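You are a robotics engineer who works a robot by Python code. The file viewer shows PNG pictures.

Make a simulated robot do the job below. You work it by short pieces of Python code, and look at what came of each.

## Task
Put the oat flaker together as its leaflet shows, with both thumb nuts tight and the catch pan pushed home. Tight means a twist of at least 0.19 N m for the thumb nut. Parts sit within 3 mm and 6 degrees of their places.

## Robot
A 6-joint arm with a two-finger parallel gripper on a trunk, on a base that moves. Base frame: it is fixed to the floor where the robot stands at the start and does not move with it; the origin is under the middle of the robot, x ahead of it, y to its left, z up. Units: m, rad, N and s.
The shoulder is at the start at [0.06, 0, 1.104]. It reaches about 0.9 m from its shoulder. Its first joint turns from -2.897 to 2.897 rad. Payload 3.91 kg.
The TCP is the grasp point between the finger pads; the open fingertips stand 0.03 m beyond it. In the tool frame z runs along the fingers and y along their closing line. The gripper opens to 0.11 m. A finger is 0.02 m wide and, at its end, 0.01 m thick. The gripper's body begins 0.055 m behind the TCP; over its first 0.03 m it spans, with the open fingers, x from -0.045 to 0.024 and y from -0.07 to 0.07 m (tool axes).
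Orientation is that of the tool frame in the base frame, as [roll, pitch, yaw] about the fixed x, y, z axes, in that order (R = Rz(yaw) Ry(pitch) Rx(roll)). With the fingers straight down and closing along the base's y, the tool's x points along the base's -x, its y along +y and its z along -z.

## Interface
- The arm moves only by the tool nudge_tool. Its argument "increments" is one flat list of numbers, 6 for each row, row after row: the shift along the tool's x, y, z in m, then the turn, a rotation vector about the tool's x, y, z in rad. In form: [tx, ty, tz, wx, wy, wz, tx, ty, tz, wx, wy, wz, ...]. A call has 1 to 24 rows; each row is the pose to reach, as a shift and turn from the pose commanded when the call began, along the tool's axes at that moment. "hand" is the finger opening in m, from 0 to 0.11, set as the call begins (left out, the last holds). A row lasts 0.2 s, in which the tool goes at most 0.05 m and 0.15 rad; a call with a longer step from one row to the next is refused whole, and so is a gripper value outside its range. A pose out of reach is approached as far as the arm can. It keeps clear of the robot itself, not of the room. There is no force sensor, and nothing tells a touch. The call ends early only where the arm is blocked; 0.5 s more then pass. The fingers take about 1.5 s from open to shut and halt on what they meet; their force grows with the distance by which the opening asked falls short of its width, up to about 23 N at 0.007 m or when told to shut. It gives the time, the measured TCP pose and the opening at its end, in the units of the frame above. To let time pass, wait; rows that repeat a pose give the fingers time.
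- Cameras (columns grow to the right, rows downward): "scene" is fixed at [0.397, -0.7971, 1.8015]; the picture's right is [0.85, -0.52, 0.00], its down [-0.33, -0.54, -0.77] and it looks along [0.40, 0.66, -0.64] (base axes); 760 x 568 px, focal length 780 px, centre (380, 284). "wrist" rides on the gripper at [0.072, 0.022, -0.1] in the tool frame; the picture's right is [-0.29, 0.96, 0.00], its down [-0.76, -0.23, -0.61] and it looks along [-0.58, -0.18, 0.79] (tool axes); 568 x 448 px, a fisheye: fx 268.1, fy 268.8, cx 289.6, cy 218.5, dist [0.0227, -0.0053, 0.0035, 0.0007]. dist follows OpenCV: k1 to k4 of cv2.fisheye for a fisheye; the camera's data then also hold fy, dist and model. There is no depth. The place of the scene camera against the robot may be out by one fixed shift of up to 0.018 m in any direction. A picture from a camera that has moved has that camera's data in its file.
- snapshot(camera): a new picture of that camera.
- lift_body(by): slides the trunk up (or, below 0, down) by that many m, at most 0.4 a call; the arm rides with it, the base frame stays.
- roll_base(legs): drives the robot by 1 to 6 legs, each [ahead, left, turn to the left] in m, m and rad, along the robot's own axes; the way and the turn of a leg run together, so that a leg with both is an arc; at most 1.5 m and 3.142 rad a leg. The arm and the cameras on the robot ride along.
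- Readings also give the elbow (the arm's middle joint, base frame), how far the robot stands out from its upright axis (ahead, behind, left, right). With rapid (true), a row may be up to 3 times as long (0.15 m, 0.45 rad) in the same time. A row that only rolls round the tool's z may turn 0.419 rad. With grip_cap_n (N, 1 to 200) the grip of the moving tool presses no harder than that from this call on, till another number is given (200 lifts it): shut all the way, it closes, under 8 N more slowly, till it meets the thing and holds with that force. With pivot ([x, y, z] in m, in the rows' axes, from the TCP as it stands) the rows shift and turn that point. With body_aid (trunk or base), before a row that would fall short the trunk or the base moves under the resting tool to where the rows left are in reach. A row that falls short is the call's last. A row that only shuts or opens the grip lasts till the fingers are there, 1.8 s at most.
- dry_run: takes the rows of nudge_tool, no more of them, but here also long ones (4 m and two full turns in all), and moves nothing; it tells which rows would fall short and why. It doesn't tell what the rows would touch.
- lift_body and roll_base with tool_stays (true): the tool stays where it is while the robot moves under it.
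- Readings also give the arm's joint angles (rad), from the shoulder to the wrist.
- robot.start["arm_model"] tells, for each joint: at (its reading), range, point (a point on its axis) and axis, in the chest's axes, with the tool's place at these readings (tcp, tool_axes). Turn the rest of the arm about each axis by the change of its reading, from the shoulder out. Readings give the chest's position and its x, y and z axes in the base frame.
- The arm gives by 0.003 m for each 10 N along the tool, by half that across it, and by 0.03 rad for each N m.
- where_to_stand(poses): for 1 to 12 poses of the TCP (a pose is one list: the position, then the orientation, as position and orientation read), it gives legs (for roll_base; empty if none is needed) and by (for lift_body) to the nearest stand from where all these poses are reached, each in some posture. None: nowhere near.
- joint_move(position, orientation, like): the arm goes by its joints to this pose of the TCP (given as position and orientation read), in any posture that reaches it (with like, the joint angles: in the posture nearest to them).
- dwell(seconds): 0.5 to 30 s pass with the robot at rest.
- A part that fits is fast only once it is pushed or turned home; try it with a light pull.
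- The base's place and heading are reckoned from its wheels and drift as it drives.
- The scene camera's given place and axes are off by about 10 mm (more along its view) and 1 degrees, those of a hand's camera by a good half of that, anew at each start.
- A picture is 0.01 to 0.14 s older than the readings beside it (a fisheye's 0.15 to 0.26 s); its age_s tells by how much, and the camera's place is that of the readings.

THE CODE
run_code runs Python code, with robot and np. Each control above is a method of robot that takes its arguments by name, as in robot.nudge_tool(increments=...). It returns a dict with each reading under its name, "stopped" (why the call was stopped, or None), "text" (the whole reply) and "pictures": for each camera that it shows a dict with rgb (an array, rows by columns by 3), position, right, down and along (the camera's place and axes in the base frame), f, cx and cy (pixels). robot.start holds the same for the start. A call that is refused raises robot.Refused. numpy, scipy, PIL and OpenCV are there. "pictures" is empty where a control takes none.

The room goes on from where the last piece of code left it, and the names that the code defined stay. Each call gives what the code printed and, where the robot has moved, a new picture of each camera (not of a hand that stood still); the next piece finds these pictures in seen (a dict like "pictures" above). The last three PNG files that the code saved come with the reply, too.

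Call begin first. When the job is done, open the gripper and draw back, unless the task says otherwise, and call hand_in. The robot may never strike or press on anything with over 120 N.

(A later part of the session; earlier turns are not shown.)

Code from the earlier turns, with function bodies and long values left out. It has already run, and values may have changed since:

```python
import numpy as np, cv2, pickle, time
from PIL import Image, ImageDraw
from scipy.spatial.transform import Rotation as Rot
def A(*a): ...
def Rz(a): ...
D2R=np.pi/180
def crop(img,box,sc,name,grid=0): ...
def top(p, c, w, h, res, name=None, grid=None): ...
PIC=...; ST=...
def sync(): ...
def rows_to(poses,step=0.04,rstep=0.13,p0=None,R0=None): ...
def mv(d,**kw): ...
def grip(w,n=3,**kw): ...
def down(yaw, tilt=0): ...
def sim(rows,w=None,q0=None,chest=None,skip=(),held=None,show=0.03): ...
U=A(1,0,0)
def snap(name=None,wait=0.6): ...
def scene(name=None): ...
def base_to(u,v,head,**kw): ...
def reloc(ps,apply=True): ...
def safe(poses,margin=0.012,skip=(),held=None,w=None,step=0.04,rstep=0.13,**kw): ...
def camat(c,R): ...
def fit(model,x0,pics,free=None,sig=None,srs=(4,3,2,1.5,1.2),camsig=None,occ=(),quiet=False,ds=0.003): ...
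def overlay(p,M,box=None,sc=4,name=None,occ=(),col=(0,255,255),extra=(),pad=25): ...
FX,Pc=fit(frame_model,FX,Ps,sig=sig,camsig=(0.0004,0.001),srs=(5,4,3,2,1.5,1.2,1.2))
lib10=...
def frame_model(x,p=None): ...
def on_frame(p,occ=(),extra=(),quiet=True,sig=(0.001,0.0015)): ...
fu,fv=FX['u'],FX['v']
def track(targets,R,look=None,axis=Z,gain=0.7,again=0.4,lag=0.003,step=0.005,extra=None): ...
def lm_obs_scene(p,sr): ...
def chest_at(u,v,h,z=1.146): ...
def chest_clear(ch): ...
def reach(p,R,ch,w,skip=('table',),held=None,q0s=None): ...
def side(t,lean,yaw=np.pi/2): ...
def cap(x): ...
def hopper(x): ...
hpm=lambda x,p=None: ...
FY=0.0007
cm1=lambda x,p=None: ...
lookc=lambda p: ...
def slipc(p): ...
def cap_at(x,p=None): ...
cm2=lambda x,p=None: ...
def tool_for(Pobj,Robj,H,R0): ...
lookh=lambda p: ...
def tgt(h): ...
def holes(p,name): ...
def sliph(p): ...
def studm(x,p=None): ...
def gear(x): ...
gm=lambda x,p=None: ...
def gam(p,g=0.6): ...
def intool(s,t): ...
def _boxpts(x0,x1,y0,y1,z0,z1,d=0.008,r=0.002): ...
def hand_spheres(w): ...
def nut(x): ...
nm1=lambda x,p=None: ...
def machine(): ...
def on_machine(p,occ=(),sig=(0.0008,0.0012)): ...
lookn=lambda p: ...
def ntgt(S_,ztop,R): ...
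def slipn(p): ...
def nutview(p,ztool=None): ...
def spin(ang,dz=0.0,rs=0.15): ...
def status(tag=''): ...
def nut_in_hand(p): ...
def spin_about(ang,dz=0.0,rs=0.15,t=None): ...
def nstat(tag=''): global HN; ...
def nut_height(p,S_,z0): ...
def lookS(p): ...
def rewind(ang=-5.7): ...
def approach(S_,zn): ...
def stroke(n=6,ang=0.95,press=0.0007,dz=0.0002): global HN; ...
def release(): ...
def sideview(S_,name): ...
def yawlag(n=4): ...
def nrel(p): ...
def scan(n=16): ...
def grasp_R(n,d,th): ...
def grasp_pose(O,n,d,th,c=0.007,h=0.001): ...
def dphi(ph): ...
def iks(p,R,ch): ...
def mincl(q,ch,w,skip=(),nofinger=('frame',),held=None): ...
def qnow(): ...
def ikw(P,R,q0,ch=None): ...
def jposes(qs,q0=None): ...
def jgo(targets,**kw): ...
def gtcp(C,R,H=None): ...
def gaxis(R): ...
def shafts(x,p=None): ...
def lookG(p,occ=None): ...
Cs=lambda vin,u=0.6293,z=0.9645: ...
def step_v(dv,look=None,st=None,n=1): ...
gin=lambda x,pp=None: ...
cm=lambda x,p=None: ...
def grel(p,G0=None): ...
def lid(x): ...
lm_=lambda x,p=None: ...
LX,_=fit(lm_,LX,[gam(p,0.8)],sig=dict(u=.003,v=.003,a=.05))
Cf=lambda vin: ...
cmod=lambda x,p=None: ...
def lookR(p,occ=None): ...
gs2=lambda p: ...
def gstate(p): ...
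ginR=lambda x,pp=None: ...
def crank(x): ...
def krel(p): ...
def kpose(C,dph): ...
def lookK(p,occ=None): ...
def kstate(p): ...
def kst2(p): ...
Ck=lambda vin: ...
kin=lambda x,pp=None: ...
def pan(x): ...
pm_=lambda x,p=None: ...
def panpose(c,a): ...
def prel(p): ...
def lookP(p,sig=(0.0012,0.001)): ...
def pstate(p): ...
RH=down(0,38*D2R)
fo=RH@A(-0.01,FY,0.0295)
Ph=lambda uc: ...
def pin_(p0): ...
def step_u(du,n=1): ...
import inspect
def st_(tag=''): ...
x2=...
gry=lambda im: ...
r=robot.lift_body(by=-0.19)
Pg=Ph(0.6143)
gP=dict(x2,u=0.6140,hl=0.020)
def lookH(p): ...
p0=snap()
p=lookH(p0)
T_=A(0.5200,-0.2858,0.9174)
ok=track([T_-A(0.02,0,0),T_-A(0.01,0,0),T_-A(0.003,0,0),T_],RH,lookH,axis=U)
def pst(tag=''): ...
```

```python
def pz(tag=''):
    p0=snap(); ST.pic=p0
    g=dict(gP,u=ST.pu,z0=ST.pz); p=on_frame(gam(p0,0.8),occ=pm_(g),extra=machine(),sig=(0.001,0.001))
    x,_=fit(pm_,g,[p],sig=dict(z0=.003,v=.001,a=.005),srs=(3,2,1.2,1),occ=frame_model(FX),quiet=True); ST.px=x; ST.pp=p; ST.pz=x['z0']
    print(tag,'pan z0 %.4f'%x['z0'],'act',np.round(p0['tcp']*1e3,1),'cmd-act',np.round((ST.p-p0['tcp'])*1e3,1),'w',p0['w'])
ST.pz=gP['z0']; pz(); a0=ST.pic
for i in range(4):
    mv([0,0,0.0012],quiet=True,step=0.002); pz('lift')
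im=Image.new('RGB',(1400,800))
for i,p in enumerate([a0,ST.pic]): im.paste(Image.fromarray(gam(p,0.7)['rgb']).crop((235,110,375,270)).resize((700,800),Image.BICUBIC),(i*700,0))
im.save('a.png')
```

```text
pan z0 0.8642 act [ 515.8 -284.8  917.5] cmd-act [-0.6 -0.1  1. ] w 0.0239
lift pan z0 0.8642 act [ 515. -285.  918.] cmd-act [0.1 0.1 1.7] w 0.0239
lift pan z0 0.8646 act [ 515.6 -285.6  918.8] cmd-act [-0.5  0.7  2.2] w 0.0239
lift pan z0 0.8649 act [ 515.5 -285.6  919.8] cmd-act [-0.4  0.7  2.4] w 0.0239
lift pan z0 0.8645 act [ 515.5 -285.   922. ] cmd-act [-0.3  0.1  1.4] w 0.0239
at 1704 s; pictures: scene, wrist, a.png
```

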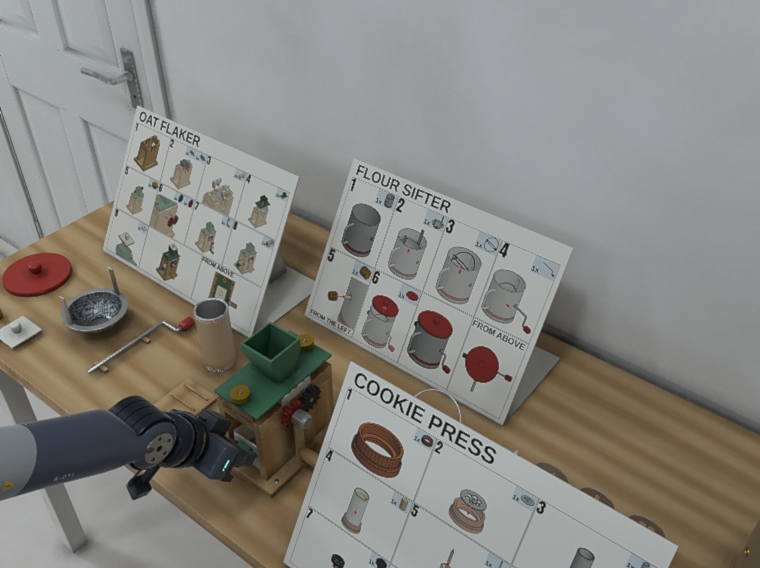

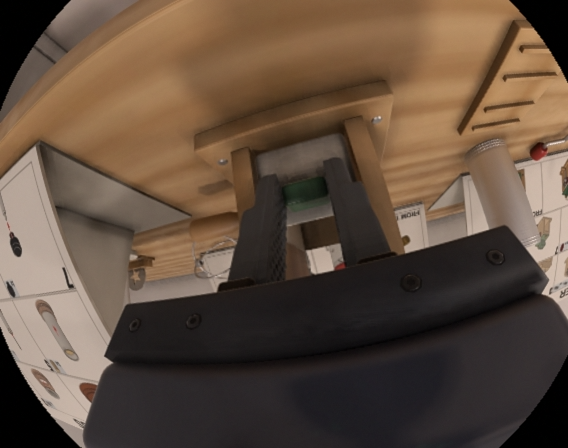

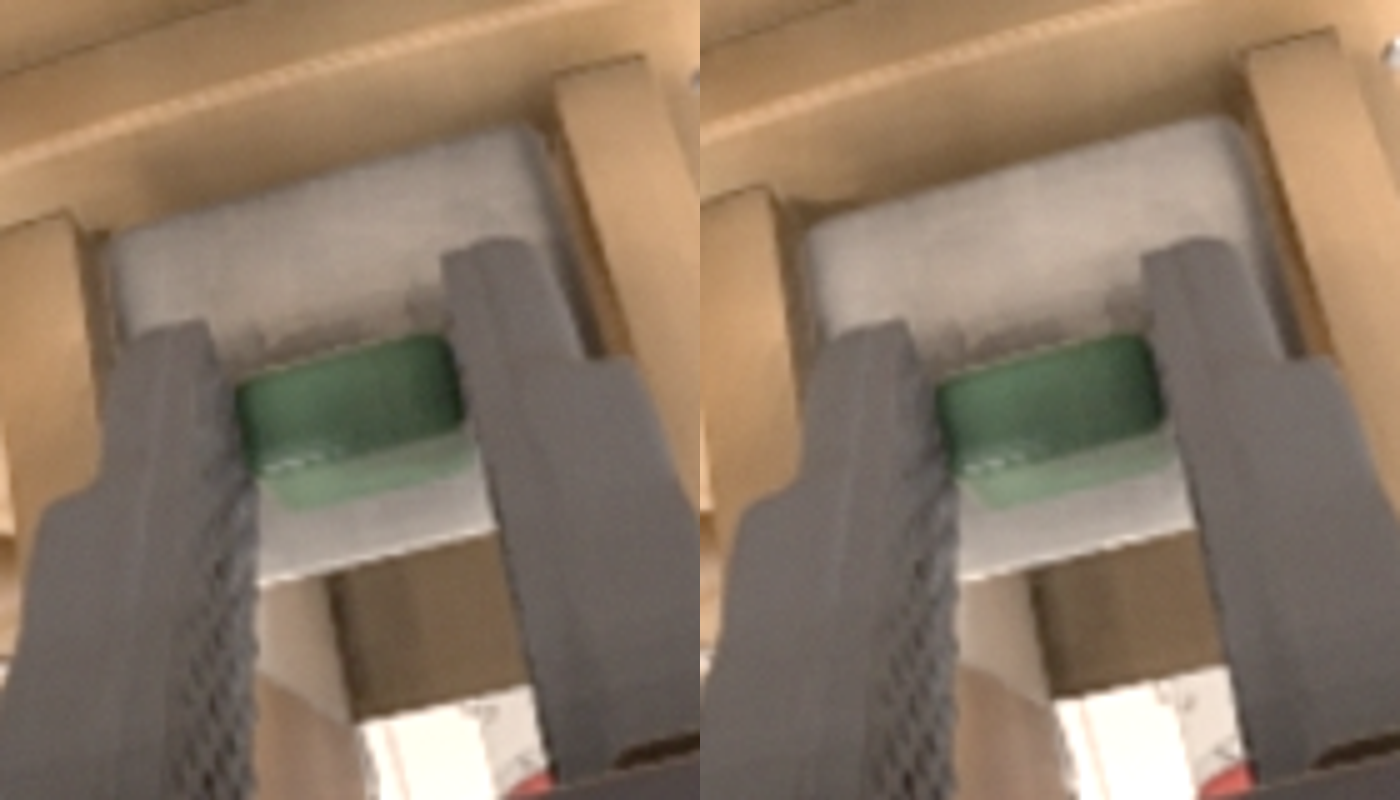

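```python
mv([0,0,-0.0048],quiet=True,step=0.002); pst('down')
grip(0.0,n=6,grip_cap_n=200); pst('firm')
OFFU=ST.pu-ST.pic['tcp'][0]; print(OFFU)
T0=ST.pic['tcp'].copy(); T0[2]=0.9177; T0[1]=-0.2850
print(sim(rows_to([(ST.p-A(0.145,0,0),RH)]),skip=('frame',)))
ok=track([T0-A(d,0,0) for d in(0.01,0.025,0.045,0.065,0.085)],RH,None,axis=U,step=0.006)
```

```text
down pan u 0.6102 dv -0.1 act [ 515.  -285.2  917.6] cmd-act [0.1 0.3 1. ] rot [ 0.13 -0.14  0.21] w 0.0239
 t 1706.2 p [ 0.5151 -0.285   0.9175] err mm [-0.1 -0.1 -1. ] deg [ 0.1 -0.2 -0.2] w 0.0233 q [0.01 0.45 0.   1.7  0.   0.32 0.  ] 
firm pan u 0.6099 dv -0.0 act [ 514.8 -284.9  917.8] cmd-act [ 0.3 -0.   0.8] rot [ 0.15 -0.2  -0.18] w 0.0233
0.095102317883069
ik err 0.0000 max dq 0.11 q [ 0.01  0.1   0.    2.13  0.02  0.24 -0.02] {}
(array([ 0.0119,  0.1022,  0.    ,  2.1307,  0.0192,  0.2449, -0.0242]), np.float64(4.570721171854985e-06), np.float64(0.03787828915223079))
  at [ 0.5048 -0.285   0.9177] err [ 0.37 -0.57  0.15] [ 0.13 -0.18 -0.11] w 0.0233 
  at [ 0.4898 -0.285   0.9177] err [ 1.3  -0.05 -0.46] [ 0.14 -0.39 -0.18] w 0.0233 
  at [ 0.4698 -0.285   0.9177] err [ 0.39  0.56 -0.29] [-0.03 -0.43 -0.18] w 0.0233 
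  at [ 0.4498 -0.285   0.9177] err [ 0.06 -0.35  0.13] [ 0.1  -0.23  0.41] w 0.0233 
  at [ 0.4298 -0.285   0.9177] err [0.48 0.01 0.48] [-0.18  0.1  -0.03] w 0.0233
at 1715 s; pictures: scene, wrist
```

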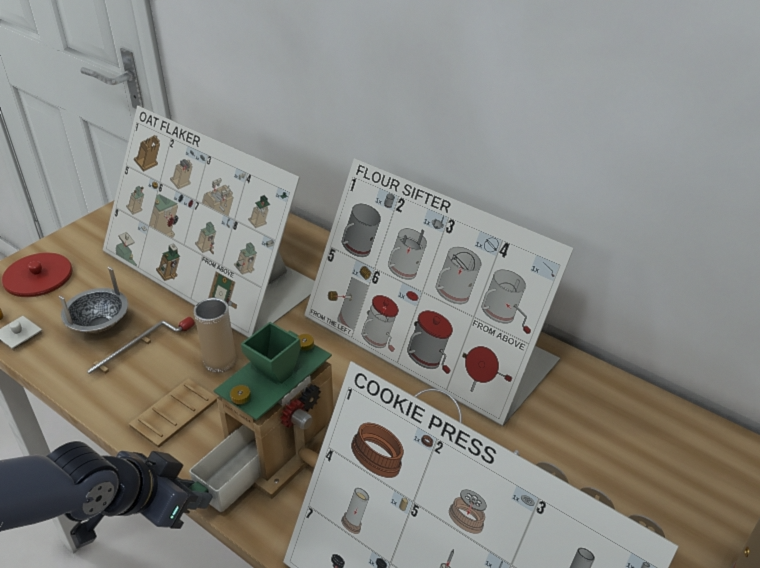

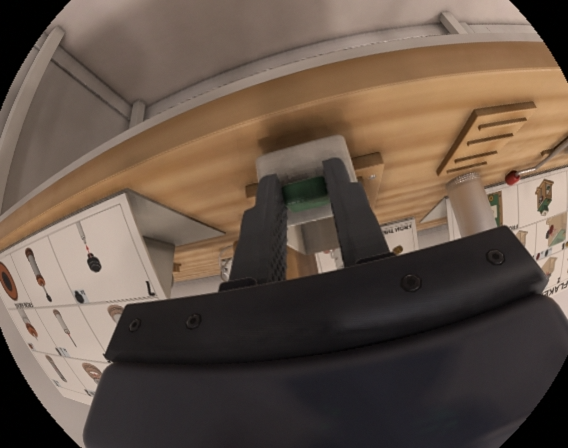

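```python
Tm=0.5366-0.0648-OFFU   # TCP u with the nose at the frame's face
print(Tm)
ok=track([A(u_,T0[1],T0[2]) for u_ in(0.41,0.395,0.385,Tm-0.001)],RH,None,axis=U,step=0.006)
s=scene(); crop(s,(140,400,330,560),6,'a.png') if False else Image.fromarray(s['rgb']).crop((140,400,330,560)).resize((1140,960),Image.BICUBIC).save('a.png')
```

```text
0.376697682116931
  at [ 0.41   -0.285   0.9177] err [-0.15  0.21  0.33] [-0.23  0.14 -0.11] w 0.0233 
  at [ 0.395  -0.285   0.9177] err [-0.39 -0.17  0.45] [ 0.05  0.17 -0.26] w 0.0233 
  at [ 0.385  -0.285   0.9177] err [-0.13  0.15 -1.75] [ 0.15  0.11 -0.18] w 0.0233 
  at [ 0.3757 -0.285   0.9177] err [-0.23 -0.88 -0.39] [0.14 0.21 0.33] w 0.0233
at 1721 s; pictures: scene, wrist, a.png
```

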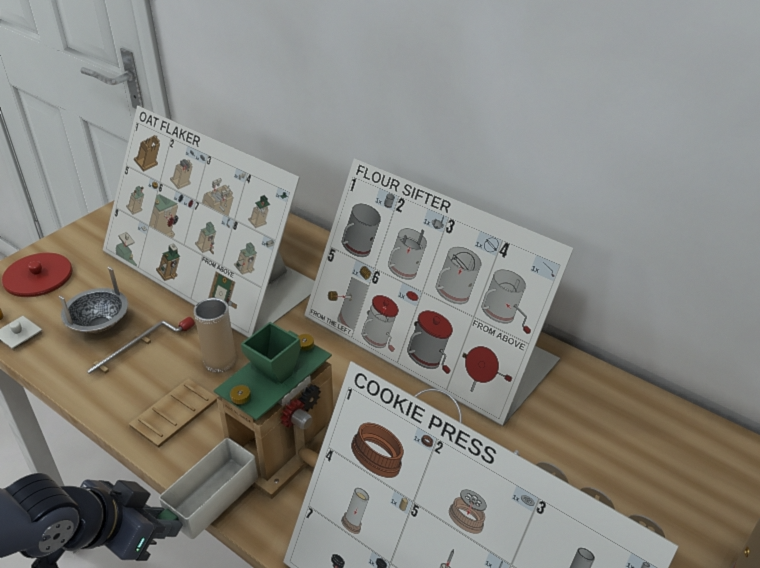

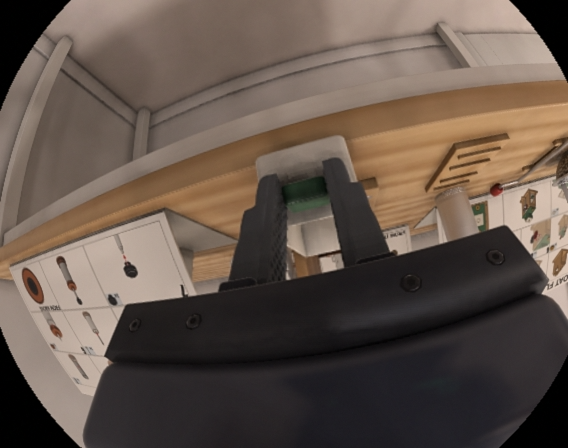

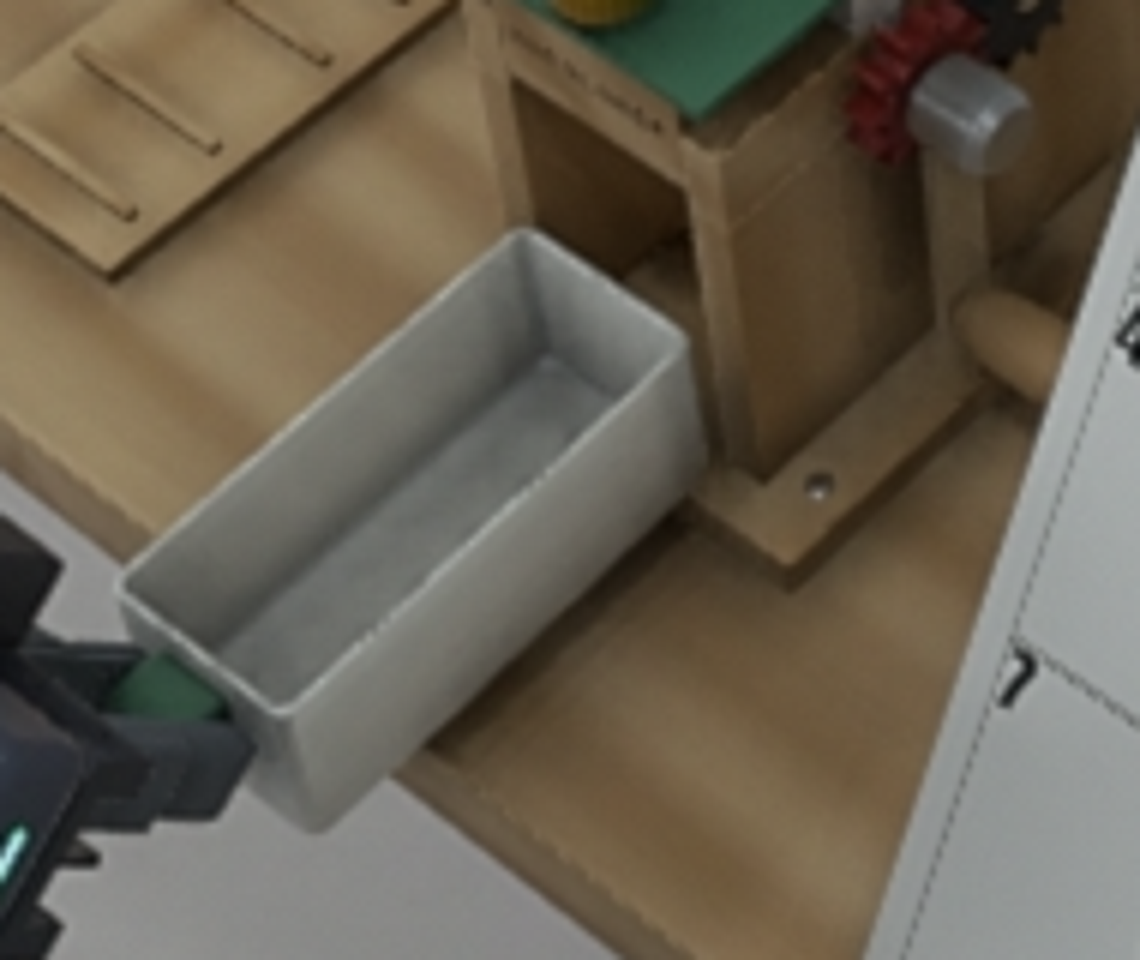

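```python
ok=track([A(u_,T0[1],T0[2]) for u_ in(Tm+0.0015,Tm+0.004,Tm+0.007,Tm+0.012,Tm+0.02,Tm+0.035,Tm+0.055,Tm+0.075,Tm+0.095,Tm+0.115,Tm+0.128)],RH,None,axis=U,step=0.004,lag=0.0025)
print(ok); ST.pu=ST.pic['tcp'][0]+OFFU; pst()
```

```text
at [ 0.3782 -0.285   0.9177] err [-0.54 -0.07  0.29] [0.11 0.23 0.35] w 0.0233 
  at [ 0.3807 -0.285   0.9177] err [ 0.19 -0.26 -0.39] [ 0.09  0.32 -0.22] w 0.0233 
  at [ 0.3837 -0.285   0.9177] err [ 0.08 -0.08  0.43] [-0.34  0.09 -0.14] w 0.0233 
  at [ 0.3887 -0.285   0.9177] err [-0.99  0.41  0.67] [-0.08 -0.17 -0.17] w 0.0233 
  at [ 0.3967 -0.285   0.9177] err [ 0.02  0.8  -0.03] [-0.05 -0.01  0.16] w 0.0233 
  at [ 0.4117 -0.285   0.9177] err [ 0.2   0.21 -0.36] [-0.1  -0.07  0.3 ] w 0.0233 
  at [ 0.4317 -0.285   0.9177] err [-0.07 -0.43  0.1 ] [-0.02  0.05 -0.1 ] w 0.0233 
  at [ 0.4517 -0.285   0.9177] err [-0.04 -0.26  0.36] [-0.01  0.16 -0.09] w 0.0233 
  at [ 0.4717 -0.285   0.9177] err [-0.33  0.6  -0.42] [ 0.04  0.03 -0.14] w 0.0233 
  at [ 0.4917 -0.285   0.9177] err [0.49 0.29 0.26] [ 0.02  0.08 -0.2 ] w 0.0233 
  at [ 0.5047 -0.285   0.9177] err [ 0.2  -0.47  0.61] [ 0.07  0.08 -0.1 ] w 0.0233 
True
 pan u 0.6015 dv -0.7 act [ 505.  -285.5  918.3] cmd-act [-0.2  0.4  0.5] rot [ 0.13  0.24 -0.3 ] w 0.0233
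at 1740 s; pictures: scene, wrist
```

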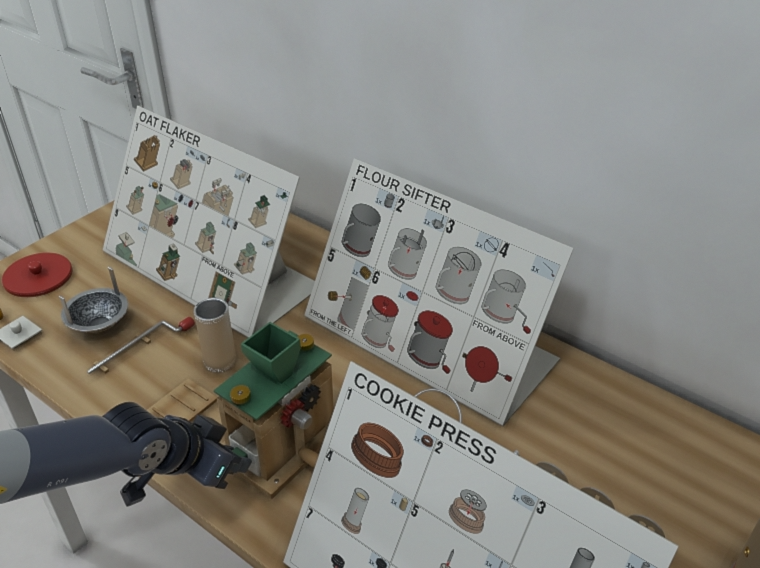

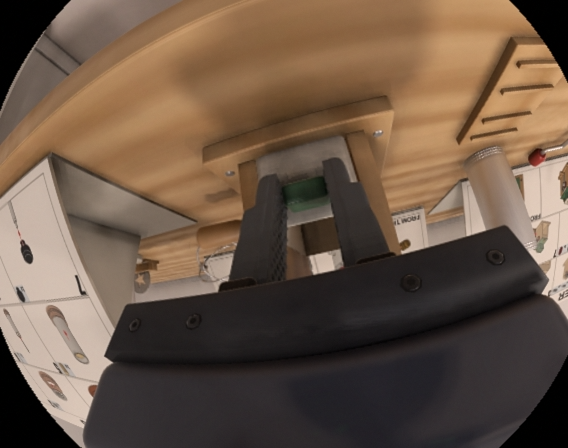

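```python
grip(0.029,n=4,quiet=True); pst('open'); mv([0,0.0003,-0.0008],quiet=True)
grip(0.0,n=5,quiet=True); pst('closed')
for i in range(14):
    mv([0.0015,0,0],quiet=True,step=0.003); ST.pu=min(ST.pu+0.0015,0.6143); pst('push')
    if (ST.p-ST.pic['tcp'])[0]>0.0035: break
```

```text
open pan u 0.6018 dv -0.2 act [ 506.6 -286.   917. ] cmd-act [-1.8  0.9  1.9] rot [0.07 0.28 0.1 ] w 0.0293
closed pan u 0.6010 dv 0.2 act [ 505.1 -285.2  915.4] cmd-act [-0.3  0.4  2.6] rot [0.07 0.32 0.19] w 0.0232
push pan u 0.6036 dv -0.2 act [ 506.7 -285.8  916.2] cmd-act [-0.4  1.1  1.8] rot [0.12 0.38 0.24] w 0.0232
push pan u 0.6064 dv -0.4 act [ 507.9 -285.1  916.9] cmd-act [-0.1  0.3  1.1] rot [0.05 0.39 0.18] w 0.0232
push pan u 0.6082 dv -0.5 act [ 509.5 -285.1  916.7] cmd-act [-0.2  0.4  1.3] rot [0.08 0.47 0.22] w 0.0232
push pan u 0.6089 dv -0.3 act [ 511.  -285.1  916.3] cmd-act [-0.2  0.3  1.7] rot [0.1  0.5  0.21] w 0.0232
push pan u 0.6090 dv -0.1 act [ 512.5 -285.6  916. ] cmd-act [-0.2  0.8  2.1] rot [0.15 0.33 0.24] w 0.0232
push pan u 0.6109 dv -0.2 act [ 513.6 -285.2  915.9] cmd-act [0.2 0.4 2.1] rot [0.12 0.46 0.25] w 0.0232
push pan u 0.6128 dv -0.5 act [ 514.9 -285.2  916.5] cmd-act [0.4 0.4 1.5] rot [0.17 0.47 0.22] w 0.0232
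push pan u 0.6145 dv -0.3 act [ 517.  -285.6  916.8] cmd-act [-0.2  0.8  1.3] rot [0.11 0.46 0.28] w 0.0232
push pan u 0.6156 dv -0.5 act [ 518.2 -285.7  916.5] cmd-act [0.1 0.9 1.5] rot [0.1  0.43 0.22] w 0.0232
push pan u 0.6143 dv -0.4 act [ 518.9 -285.5  917. ] cmd-act [0.9 0.7 1. ] rot [0.1  0.57 0.14] w 0.0232
push pan u 0.6148 dv -0.6 act [ 519.2 -285.8  917.1] cmd-act [2.1 1.  0.9] rot [0.08 0.48 0.06] w 0.0232
push pan u 0.6149 dv -0.3 act [ 519.3 -285.4  916.3] cmd-act [3.5 0.6 1.7] rot [0.06 0.56 0.06] w 0.0232
at 1757 s; pictures: scene, wrist
```

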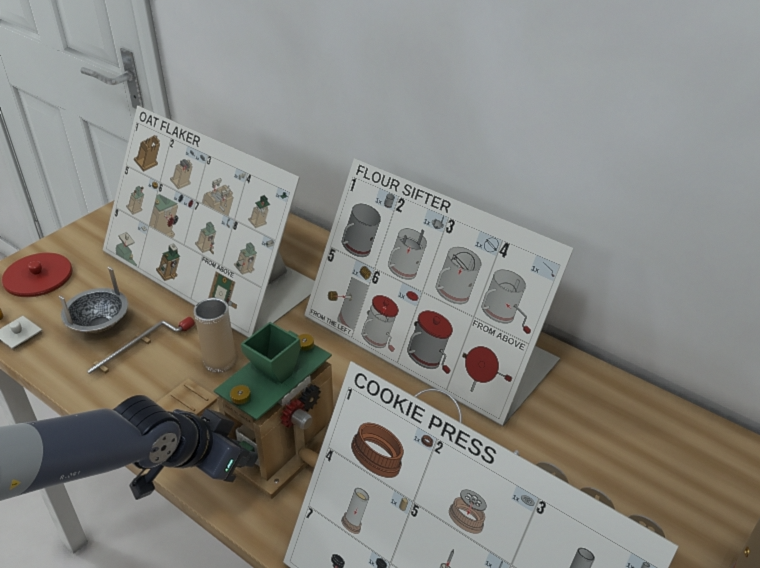

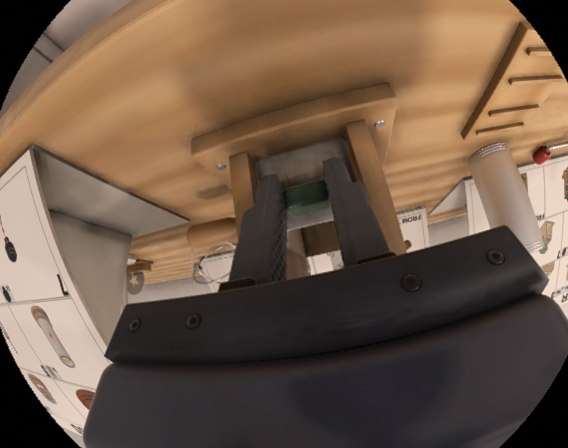

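```python
mv([0.0012,0,0],quiet=True,step=0.003); pst('press')
mv([-0.0042,0,0],quiet=True,step=0.003); pst('relax')
grip(0.029,n=4,quiet=True); pst('open')
grip(0.0,n=10,grip_cap_n=2.0,quiet=True); pst('weak')
for i in range(3):
    mv([-0.0012,0,0],quiet=True,step=0.002); pst('pull')
```

```text
press pan u 0.6155 dv -0.2 act [ 519.7 -285.2  916.5] cmd-act [4.3 0.4 1.5] rot [ 0.05  0.62 -0.05] w 0.0232
relax pan u 0.6162 dv -0.7 act [ 519.1 -285.   916.9] cmd-act [0.7 0.2 1.1] rot [ 0.02  0.17 -0.09] w 0.0232
open pan u 0.6154 dv -0.3 act [ 519.5 -284.9  916.8] cmd-act [0.3 0.1 1.2] rot [-0.05  0.08 -0.09] w 0.0291
weak pan u 0.6154 dv -0.3 act [ 519.6 -284.6  916.7] cmd-act [ 0.2 -0.1  1.3] rot [-0.08  0.19 -0.03] w 0.0239
pull pan u 0.6138 dv 0.0 act [ 518.3 -284.7  916.5] cmd-act [ 0.3 -0.1  1.6] rot [-0.1   0.22 -0.04] w 0.024
pull pan u 0.6136 dv 0.5 act [ 517.8 -284.4  916.7] cmd-act [-0.4 -0.3  1.3] rot [-0.12  0.26 -0.04] w 0.024
pull pan u 0.6122 dv -0.3 act [ 516.5 -284.4  916.5] cmd-act [-0.3 -0.4  1.5] rot [-0.09  0.16 -0.08] w 0.024
at 1769 s; pictures: scene, wrist
```

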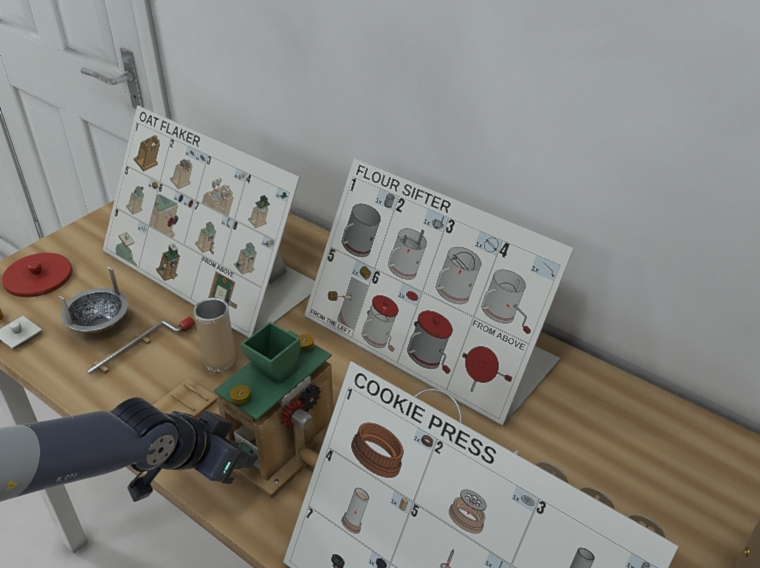

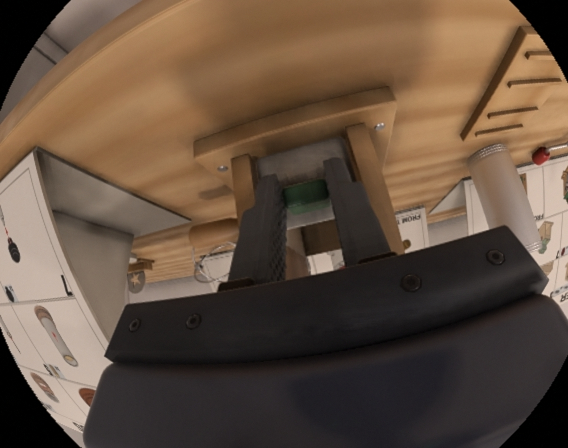

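```python
grip(0.0,n=5,grip_cap_n=200,quiet=True); pst('firm')
for i in range(6):
    mv([0.0013,0,0],quiet=True,step=0.003); ST.pu=min(ST.pu+0.0013,0.6143); pst('push')
    lag=(ST.p-ST.pic['tcp'])[0]
    if lag>0.0025: break
mv([-(lag-0.0004),0,0],quiet=True,step=0.003); pst('relax')
grip(0.031,n=5,quiet=True); pst('open')
mv([-0.012,0,0],step=0.004,quiet=True); mv([-0.025,0,0.006],step=0.008,quiet=True); pst('out')
```

```text
firm pan u 0.6115 dv 0.2 act [ 515.5 -284.4  916.6] cmd-act [ 0.7 -0.4  1.4] rot [-0.12  0.31 -0.09] w 0.0233
push pan u 0.6132 dv 0.4 act [ 517.6 -284.5  916.7] cmd-act [-0.1 -0.2  1.4] rot [-0.12  0.29 -0.09] w 0.0233
push pan u 0.6139 dv 0.2 act [ 518.8 -284.5  916.2] cmd-act [-0.  -0.3  1.8] rot [-0.02  0.24 -0.04] w 0.0233
push pan u 0.6153 dv 0.4 act [ 519.9 -284.7  916.6] cmd-act [ 0.2 -0.1  1.5] rot [-0.07  0.4  -0.13] w 0.0233
push pan u 0.6151 dv 0.3 act [ 520.  -284.3  916.2] cmd-act [ 1.4 -0.5  1.8] rot [-0.06  0.37 -0.19] w 0.0233
push pan u 0.6151 dv 0.4 act [ 520.1 -284.4  916.4] cmd-act [ 2.6 -0.3  1.7] rot [-0.06  0.37 -0.13] w 0.0233
relax pan u 0.6159 dv 0.3 act [ 520.2 -284.3  916.7] cmd-act [ 0.3 -0.5  1.3] rot [ 0.27  0.39 -0.14] w 0.0233
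open pan u 0.6174 dv -0.3 act [ 521.8 -284.   917.5] cmd-act [-1.3 -0.8  0.5] rot [-0.14  0.07 -0.22] w 0.0314
out pan u 0.6169 dv 0.5 act [ 483.5 -283.9  922.1] cmd-act [-0.  -0.9  1.9] rot [-0.19  0.09 -0.18] w 0.0314
at 1782 s; pictures: scene, wrist
```

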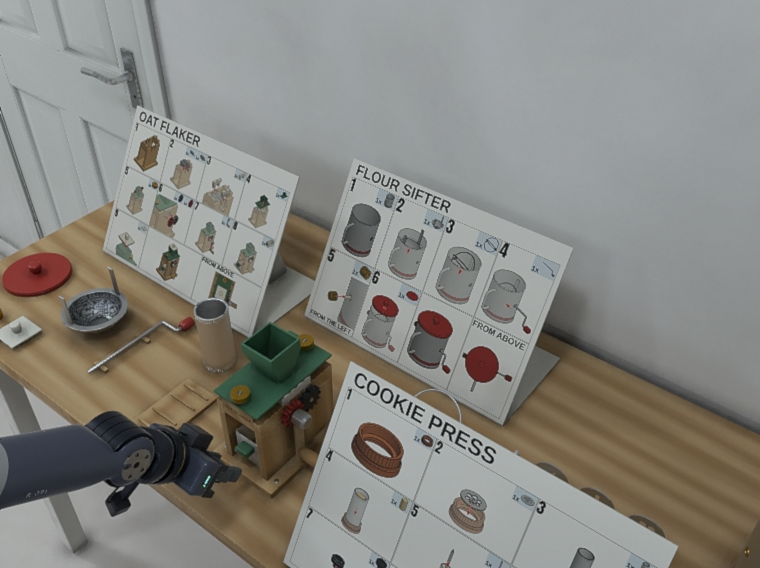

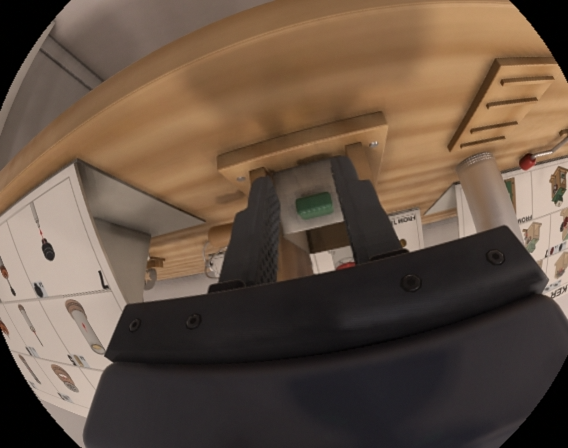

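```python
mv([-0.03,0,0.025],quiet=True)
r=robot.lift_body(by=0.19); ST.last=r; sync(); print(ST.p,r['stopped'])
grip(0.02,n=4,quiet=True)
Rt=down(np.pi/2,0); Pt,_=camat((0.527,fv+0.005,1.11),Rt)
_=safe([(A(0.47,-0.24,1.16),down(0,0)),(A(Pt[0],Pt[1],1.16),Rt),(Pt,Rt)],margin=0.012)
p=snap('tv2')
p=on_frame(gam(p,0.8),occ=pm_(gP),extra=machine(),sig=(0.002,0.003)); PIC['tv2f']=p; print(p['position'])
top(p,(0.535,fv,0.903),0.14,0.08,0.000125,'a.png',0.005)
```

```text
[ 0.4545 -0.2846  1.1378] None
ik err 0.0000 max dq 0.17 q [-0.13  0.88  0.    1.12  0.    1.14 -1.44] {'funnel': (22, 'hand', 22), 'frame': (22, 'finger', 22)}
 t 1792.1 p [ 0.5396 -0.2084  1.0153] err mm [-1.2  1.7  2.9] deg [0.3 0.2 0.1] w 0.0204 q [-0.13  0.87  0.    1.13  0.    1.14 -1.44] 
[ 0.5272 -0.2775  1.1129]
at 1793 s; pictures: scene, wrist, a.png
```

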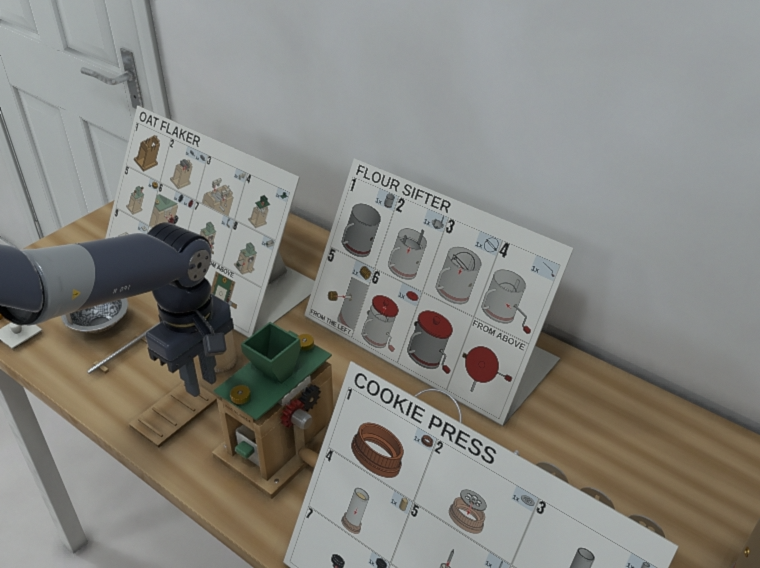

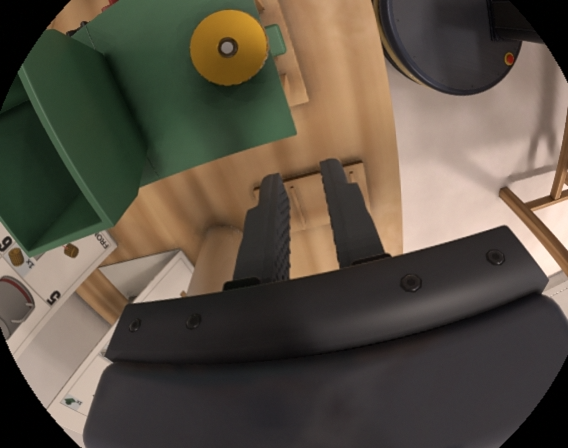

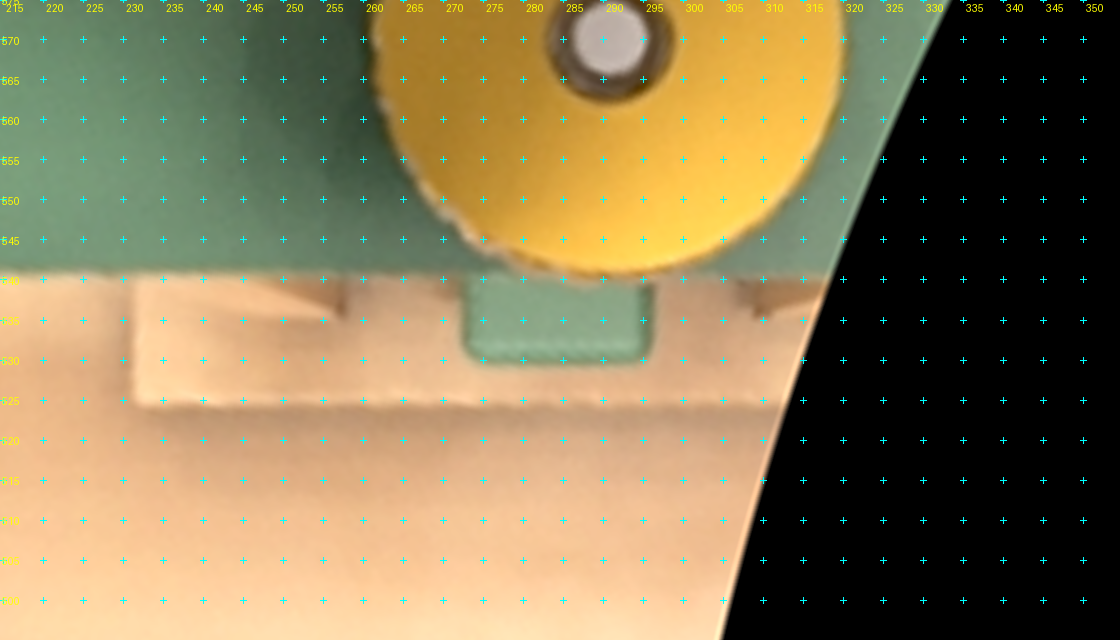

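```python
_=safe([(A(Pt[0],Pt[1],1.16),Rt),(A(0.42,-0.24,1.26),down(0,0.1))],margin=0.012)
grip(0.11,n=6,quiet=True)
base_to(0.13,-0.06,0)
_=safe([(A(0.60,0.03,1.26),down(0,0.1))],margin=0.012)
reloc([snap('b9')])
print(LX); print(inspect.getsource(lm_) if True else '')
s_=lib10; print(s_[:3000])
```

```text
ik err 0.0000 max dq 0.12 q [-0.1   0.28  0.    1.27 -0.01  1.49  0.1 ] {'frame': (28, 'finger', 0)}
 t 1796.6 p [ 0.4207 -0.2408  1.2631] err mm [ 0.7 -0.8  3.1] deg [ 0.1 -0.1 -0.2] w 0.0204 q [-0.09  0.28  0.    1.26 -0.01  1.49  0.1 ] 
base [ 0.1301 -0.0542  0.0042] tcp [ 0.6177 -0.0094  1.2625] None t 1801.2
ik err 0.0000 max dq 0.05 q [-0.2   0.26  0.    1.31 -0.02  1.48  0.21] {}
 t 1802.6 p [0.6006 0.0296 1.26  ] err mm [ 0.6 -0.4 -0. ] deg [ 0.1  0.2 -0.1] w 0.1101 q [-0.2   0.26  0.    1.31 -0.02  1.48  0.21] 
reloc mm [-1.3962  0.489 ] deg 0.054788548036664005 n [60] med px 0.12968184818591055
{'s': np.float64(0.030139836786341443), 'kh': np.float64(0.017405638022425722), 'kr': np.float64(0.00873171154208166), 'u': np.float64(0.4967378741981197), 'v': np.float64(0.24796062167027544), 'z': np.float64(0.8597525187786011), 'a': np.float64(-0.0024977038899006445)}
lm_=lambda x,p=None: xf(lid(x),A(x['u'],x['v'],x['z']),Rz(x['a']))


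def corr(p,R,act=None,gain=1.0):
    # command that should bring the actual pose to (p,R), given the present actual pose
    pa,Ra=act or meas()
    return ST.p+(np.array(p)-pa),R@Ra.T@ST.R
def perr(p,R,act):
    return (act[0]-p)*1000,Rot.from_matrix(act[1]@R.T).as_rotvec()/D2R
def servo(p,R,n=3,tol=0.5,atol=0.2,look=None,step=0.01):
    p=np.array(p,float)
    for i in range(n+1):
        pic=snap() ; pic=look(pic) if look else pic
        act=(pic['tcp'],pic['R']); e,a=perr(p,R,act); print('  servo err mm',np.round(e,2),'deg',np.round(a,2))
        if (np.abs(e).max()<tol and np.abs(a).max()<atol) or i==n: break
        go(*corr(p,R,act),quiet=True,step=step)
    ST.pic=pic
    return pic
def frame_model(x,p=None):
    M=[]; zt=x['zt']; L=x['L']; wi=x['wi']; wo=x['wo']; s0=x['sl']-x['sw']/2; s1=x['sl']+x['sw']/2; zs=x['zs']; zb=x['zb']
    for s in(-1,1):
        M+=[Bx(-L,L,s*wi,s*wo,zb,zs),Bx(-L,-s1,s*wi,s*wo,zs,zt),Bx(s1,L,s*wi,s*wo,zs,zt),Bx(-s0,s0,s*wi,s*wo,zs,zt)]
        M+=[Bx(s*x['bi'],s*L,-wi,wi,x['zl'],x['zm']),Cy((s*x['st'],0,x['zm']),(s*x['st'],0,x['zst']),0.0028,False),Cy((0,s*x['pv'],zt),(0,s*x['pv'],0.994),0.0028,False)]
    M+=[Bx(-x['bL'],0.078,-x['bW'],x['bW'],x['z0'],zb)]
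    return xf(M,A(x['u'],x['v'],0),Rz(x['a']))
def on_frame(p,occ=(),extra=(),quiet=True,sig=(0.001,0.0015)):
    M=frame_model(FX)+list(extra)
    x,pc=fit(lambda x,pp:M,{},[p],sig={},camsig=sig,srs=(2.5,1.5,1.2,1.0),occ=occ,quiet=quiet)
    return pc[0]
at 1803 s; pictures: scene, wrist
```

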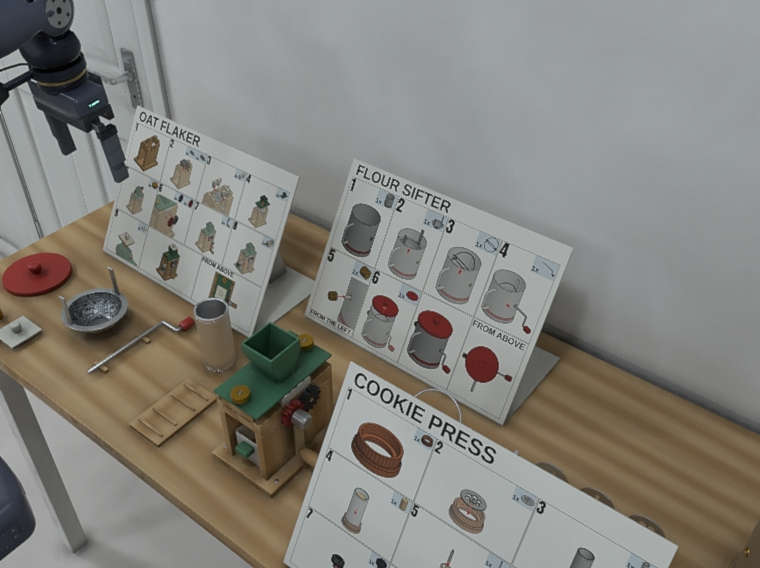

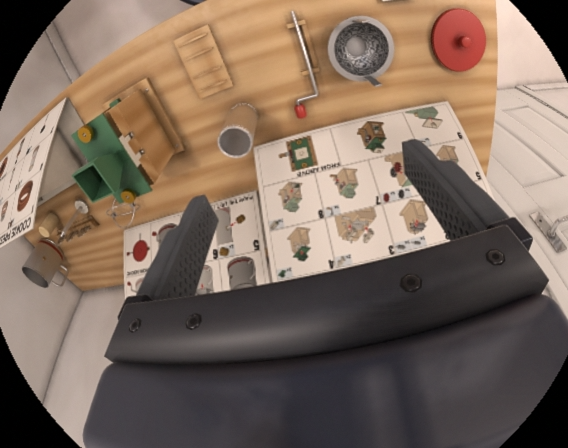

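```python
Rl=down(0,0)
G=A(LX['u'],LX['v'],0.8635)-Rl@A(0,FY,0.0295); print(G)
_=safe([(A(G[0],G[1],1.20),Rl),(G+A(0,0,0.10),Rl)],margin=0.012)
snap('lp1')
_=safe([(G+A(0,0,0.04),Rl)],margin=0.008,hand=0.05)
snap('lp2')
LX2,_=fit(lm_,LX,[gam(PIC['lp1'],1.0),gam(PIC['lp2'],1.0)],sig=dict(u=.003,v=.003,a=.03,z=0.0005),srs=(4,3,2,1.5,1.2))
overlay(PIC['lp2'],lm_(LX2),name='a.png')
```

```text
[0.4967 0.2473 0.893 ]
ik err 0.0000 max dq 0.10 q [-0.76  0.65  0.    1.63 -0.    0.86  0.77] {}
 t 1806.3 p [0.4979 0.2467 0.9926] err mm [ 1.2 -0.5 -0.4] deg [-0.1 -0.   0.1] w 0.1101 q [-0.76  0.65  0.    1.63 -0.    0.86  0.77] 
ik err 0.0000 max dq 0.07 q [-0.76  0.78  0.    1.65  0.    0.71  0.77] {'lid': (25, 'finger', 1)}
 t 1808.2 p [0.4981 0.2481 0.9333] err mm [1.3 0.9 0.3] deg [-0.2 -0.   0.1] w 0.0505 q [-0.76  0.78  0.    1.65 -0.    0.72  0.77] 
fit n 187 med px 0.17 u=0.4976(0.0001) v=0.2495(0.0001) a=-0.0057(0.0026) z=0.8589(0.0002)
at 1809 s; pictures: scene, wrist, a.png
```

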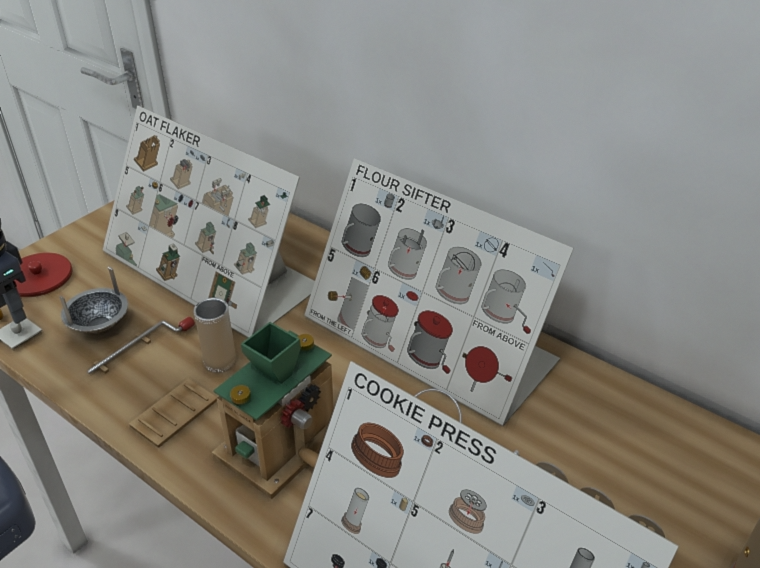

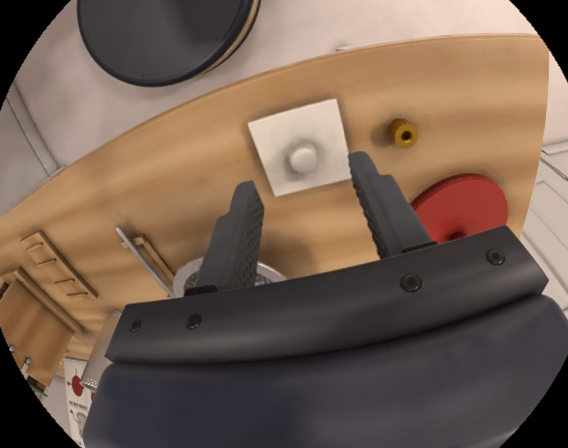

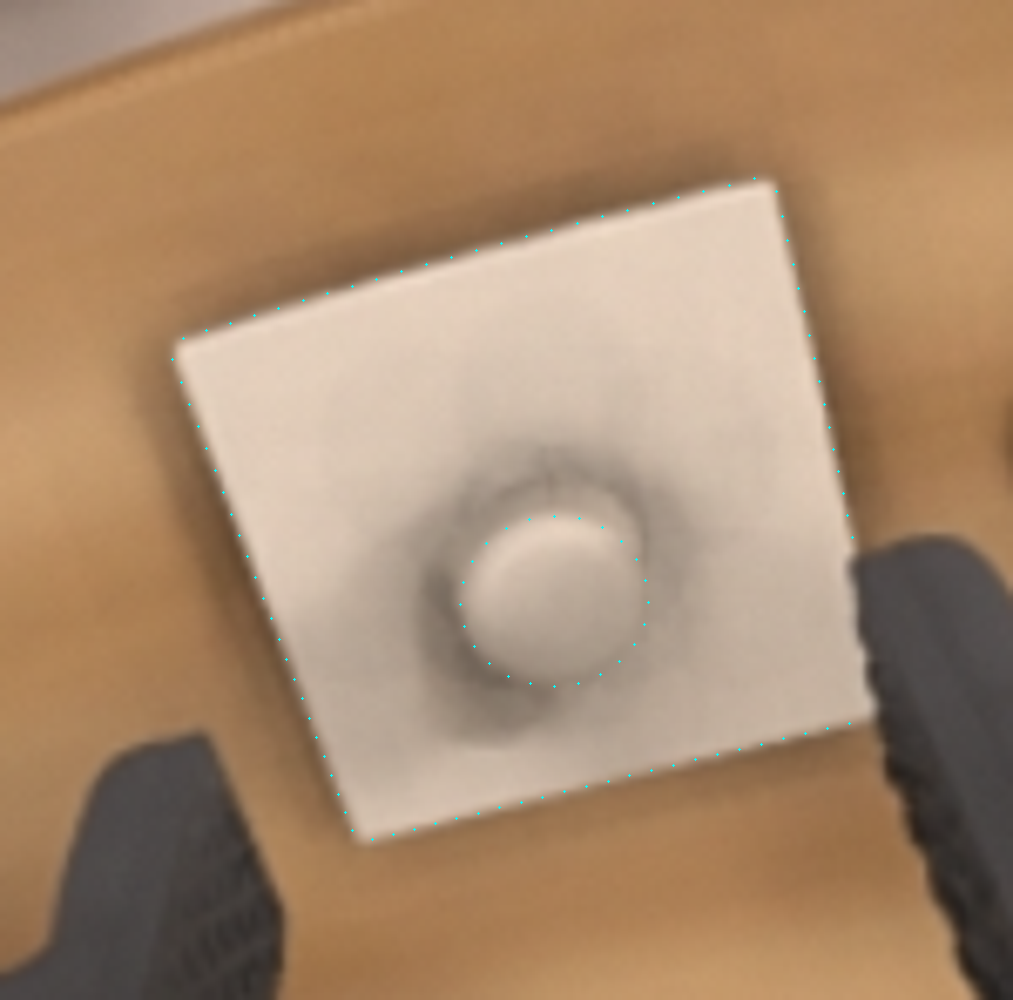

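```python
G=A(LX2['u'],LX2['v'],0.8630)-Rl@A(0,FY,0.0295)
grip(0.036,n=4,quiet=True); ST.pic=snap()
ok=track([G+A(0,0,0.02),G+A(0,0,0.008),G],Rl,None)
assert ok
grip(0.0,n=7)
p=snap('lp3'); x,_=fit(lm_,LX2,[p],sig=dict(u=.002,v=.002,a=.03,z=0.0005),srs=(3,2,1.5,1.2))
mv([0,0,0.02],step=0.006,quiet=True); mv([0,0,0.06],step=0.02)
p=snap('lp4'); d_=p['tcp']-PIC['lp3']['tcp']
LH,_=fit(lm_,dict(x,u=x['u']+d_[0],v=x['v']+d_[1],z=x['z']+d_[2]),[p],sig=dict(u=.002,v=.002,a=.03,z=0.001),srs=(3,2,1.5,1.2))
Lrel=p['R'].T@(A(LH['u'],LH['v'],LH['z'])-p['tcp']); LrelR=p['R'].T@Rz(LH['a']); print(Lrel, Rot.from_matrix(Rl@LrelR).as_rotvec()/D2R)
overlay(p,lm_(LH),name='a.png')
```

```text
at [0.4976 0.2488 0.9125] err [-0.73  0.68 -0.37] [ 0.26 -0.03  0.03] w 0.0364 
  at [0.4976 0.2488 0.9005] err [ 1.32 -0.82  0.49] [0.26 0.06 0.03] w 0.0364 
  at [0.4976 0.2488 0.8925] err [ 0.7  -1.73  0.57] [-0.27  0.1   0.07] w 0.0364 
 t 1817.2 p [0.4988 0.2476 0.8932] err mm [ 2.1 -0.5  0.4] deg [-0.1  0.   0.1] w 0.0166 q [-0.76  0.87  0.    1.64 -0.    0.63  0.77] 
fit n 64 med px 0.17 u=0.4981(0.0001) v=0.2478(0.0001) a=-0.0041(0.0037) z=0.8589(0.0002)
 t 1820.1 p [0.4968 0.2483 0.9729] err mm [0.1 0.1 0. ] deg [-0.1  0.   0.1] w 0.0166 q [-0.76  0.69  0.    1.64 -0.    0.82  0.77] 
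fit n 64 med px 0.16 u=0.4960(0.0001) v=0.2486(0.0001) a=-0.0043(0.0037) z=0.9386(0.0002)
[0.0006 0.0005 0.0337] [ 0.2631 -0.0793 -0.3315]
at 1821 s; pictures: scene, wrist, a.png
```

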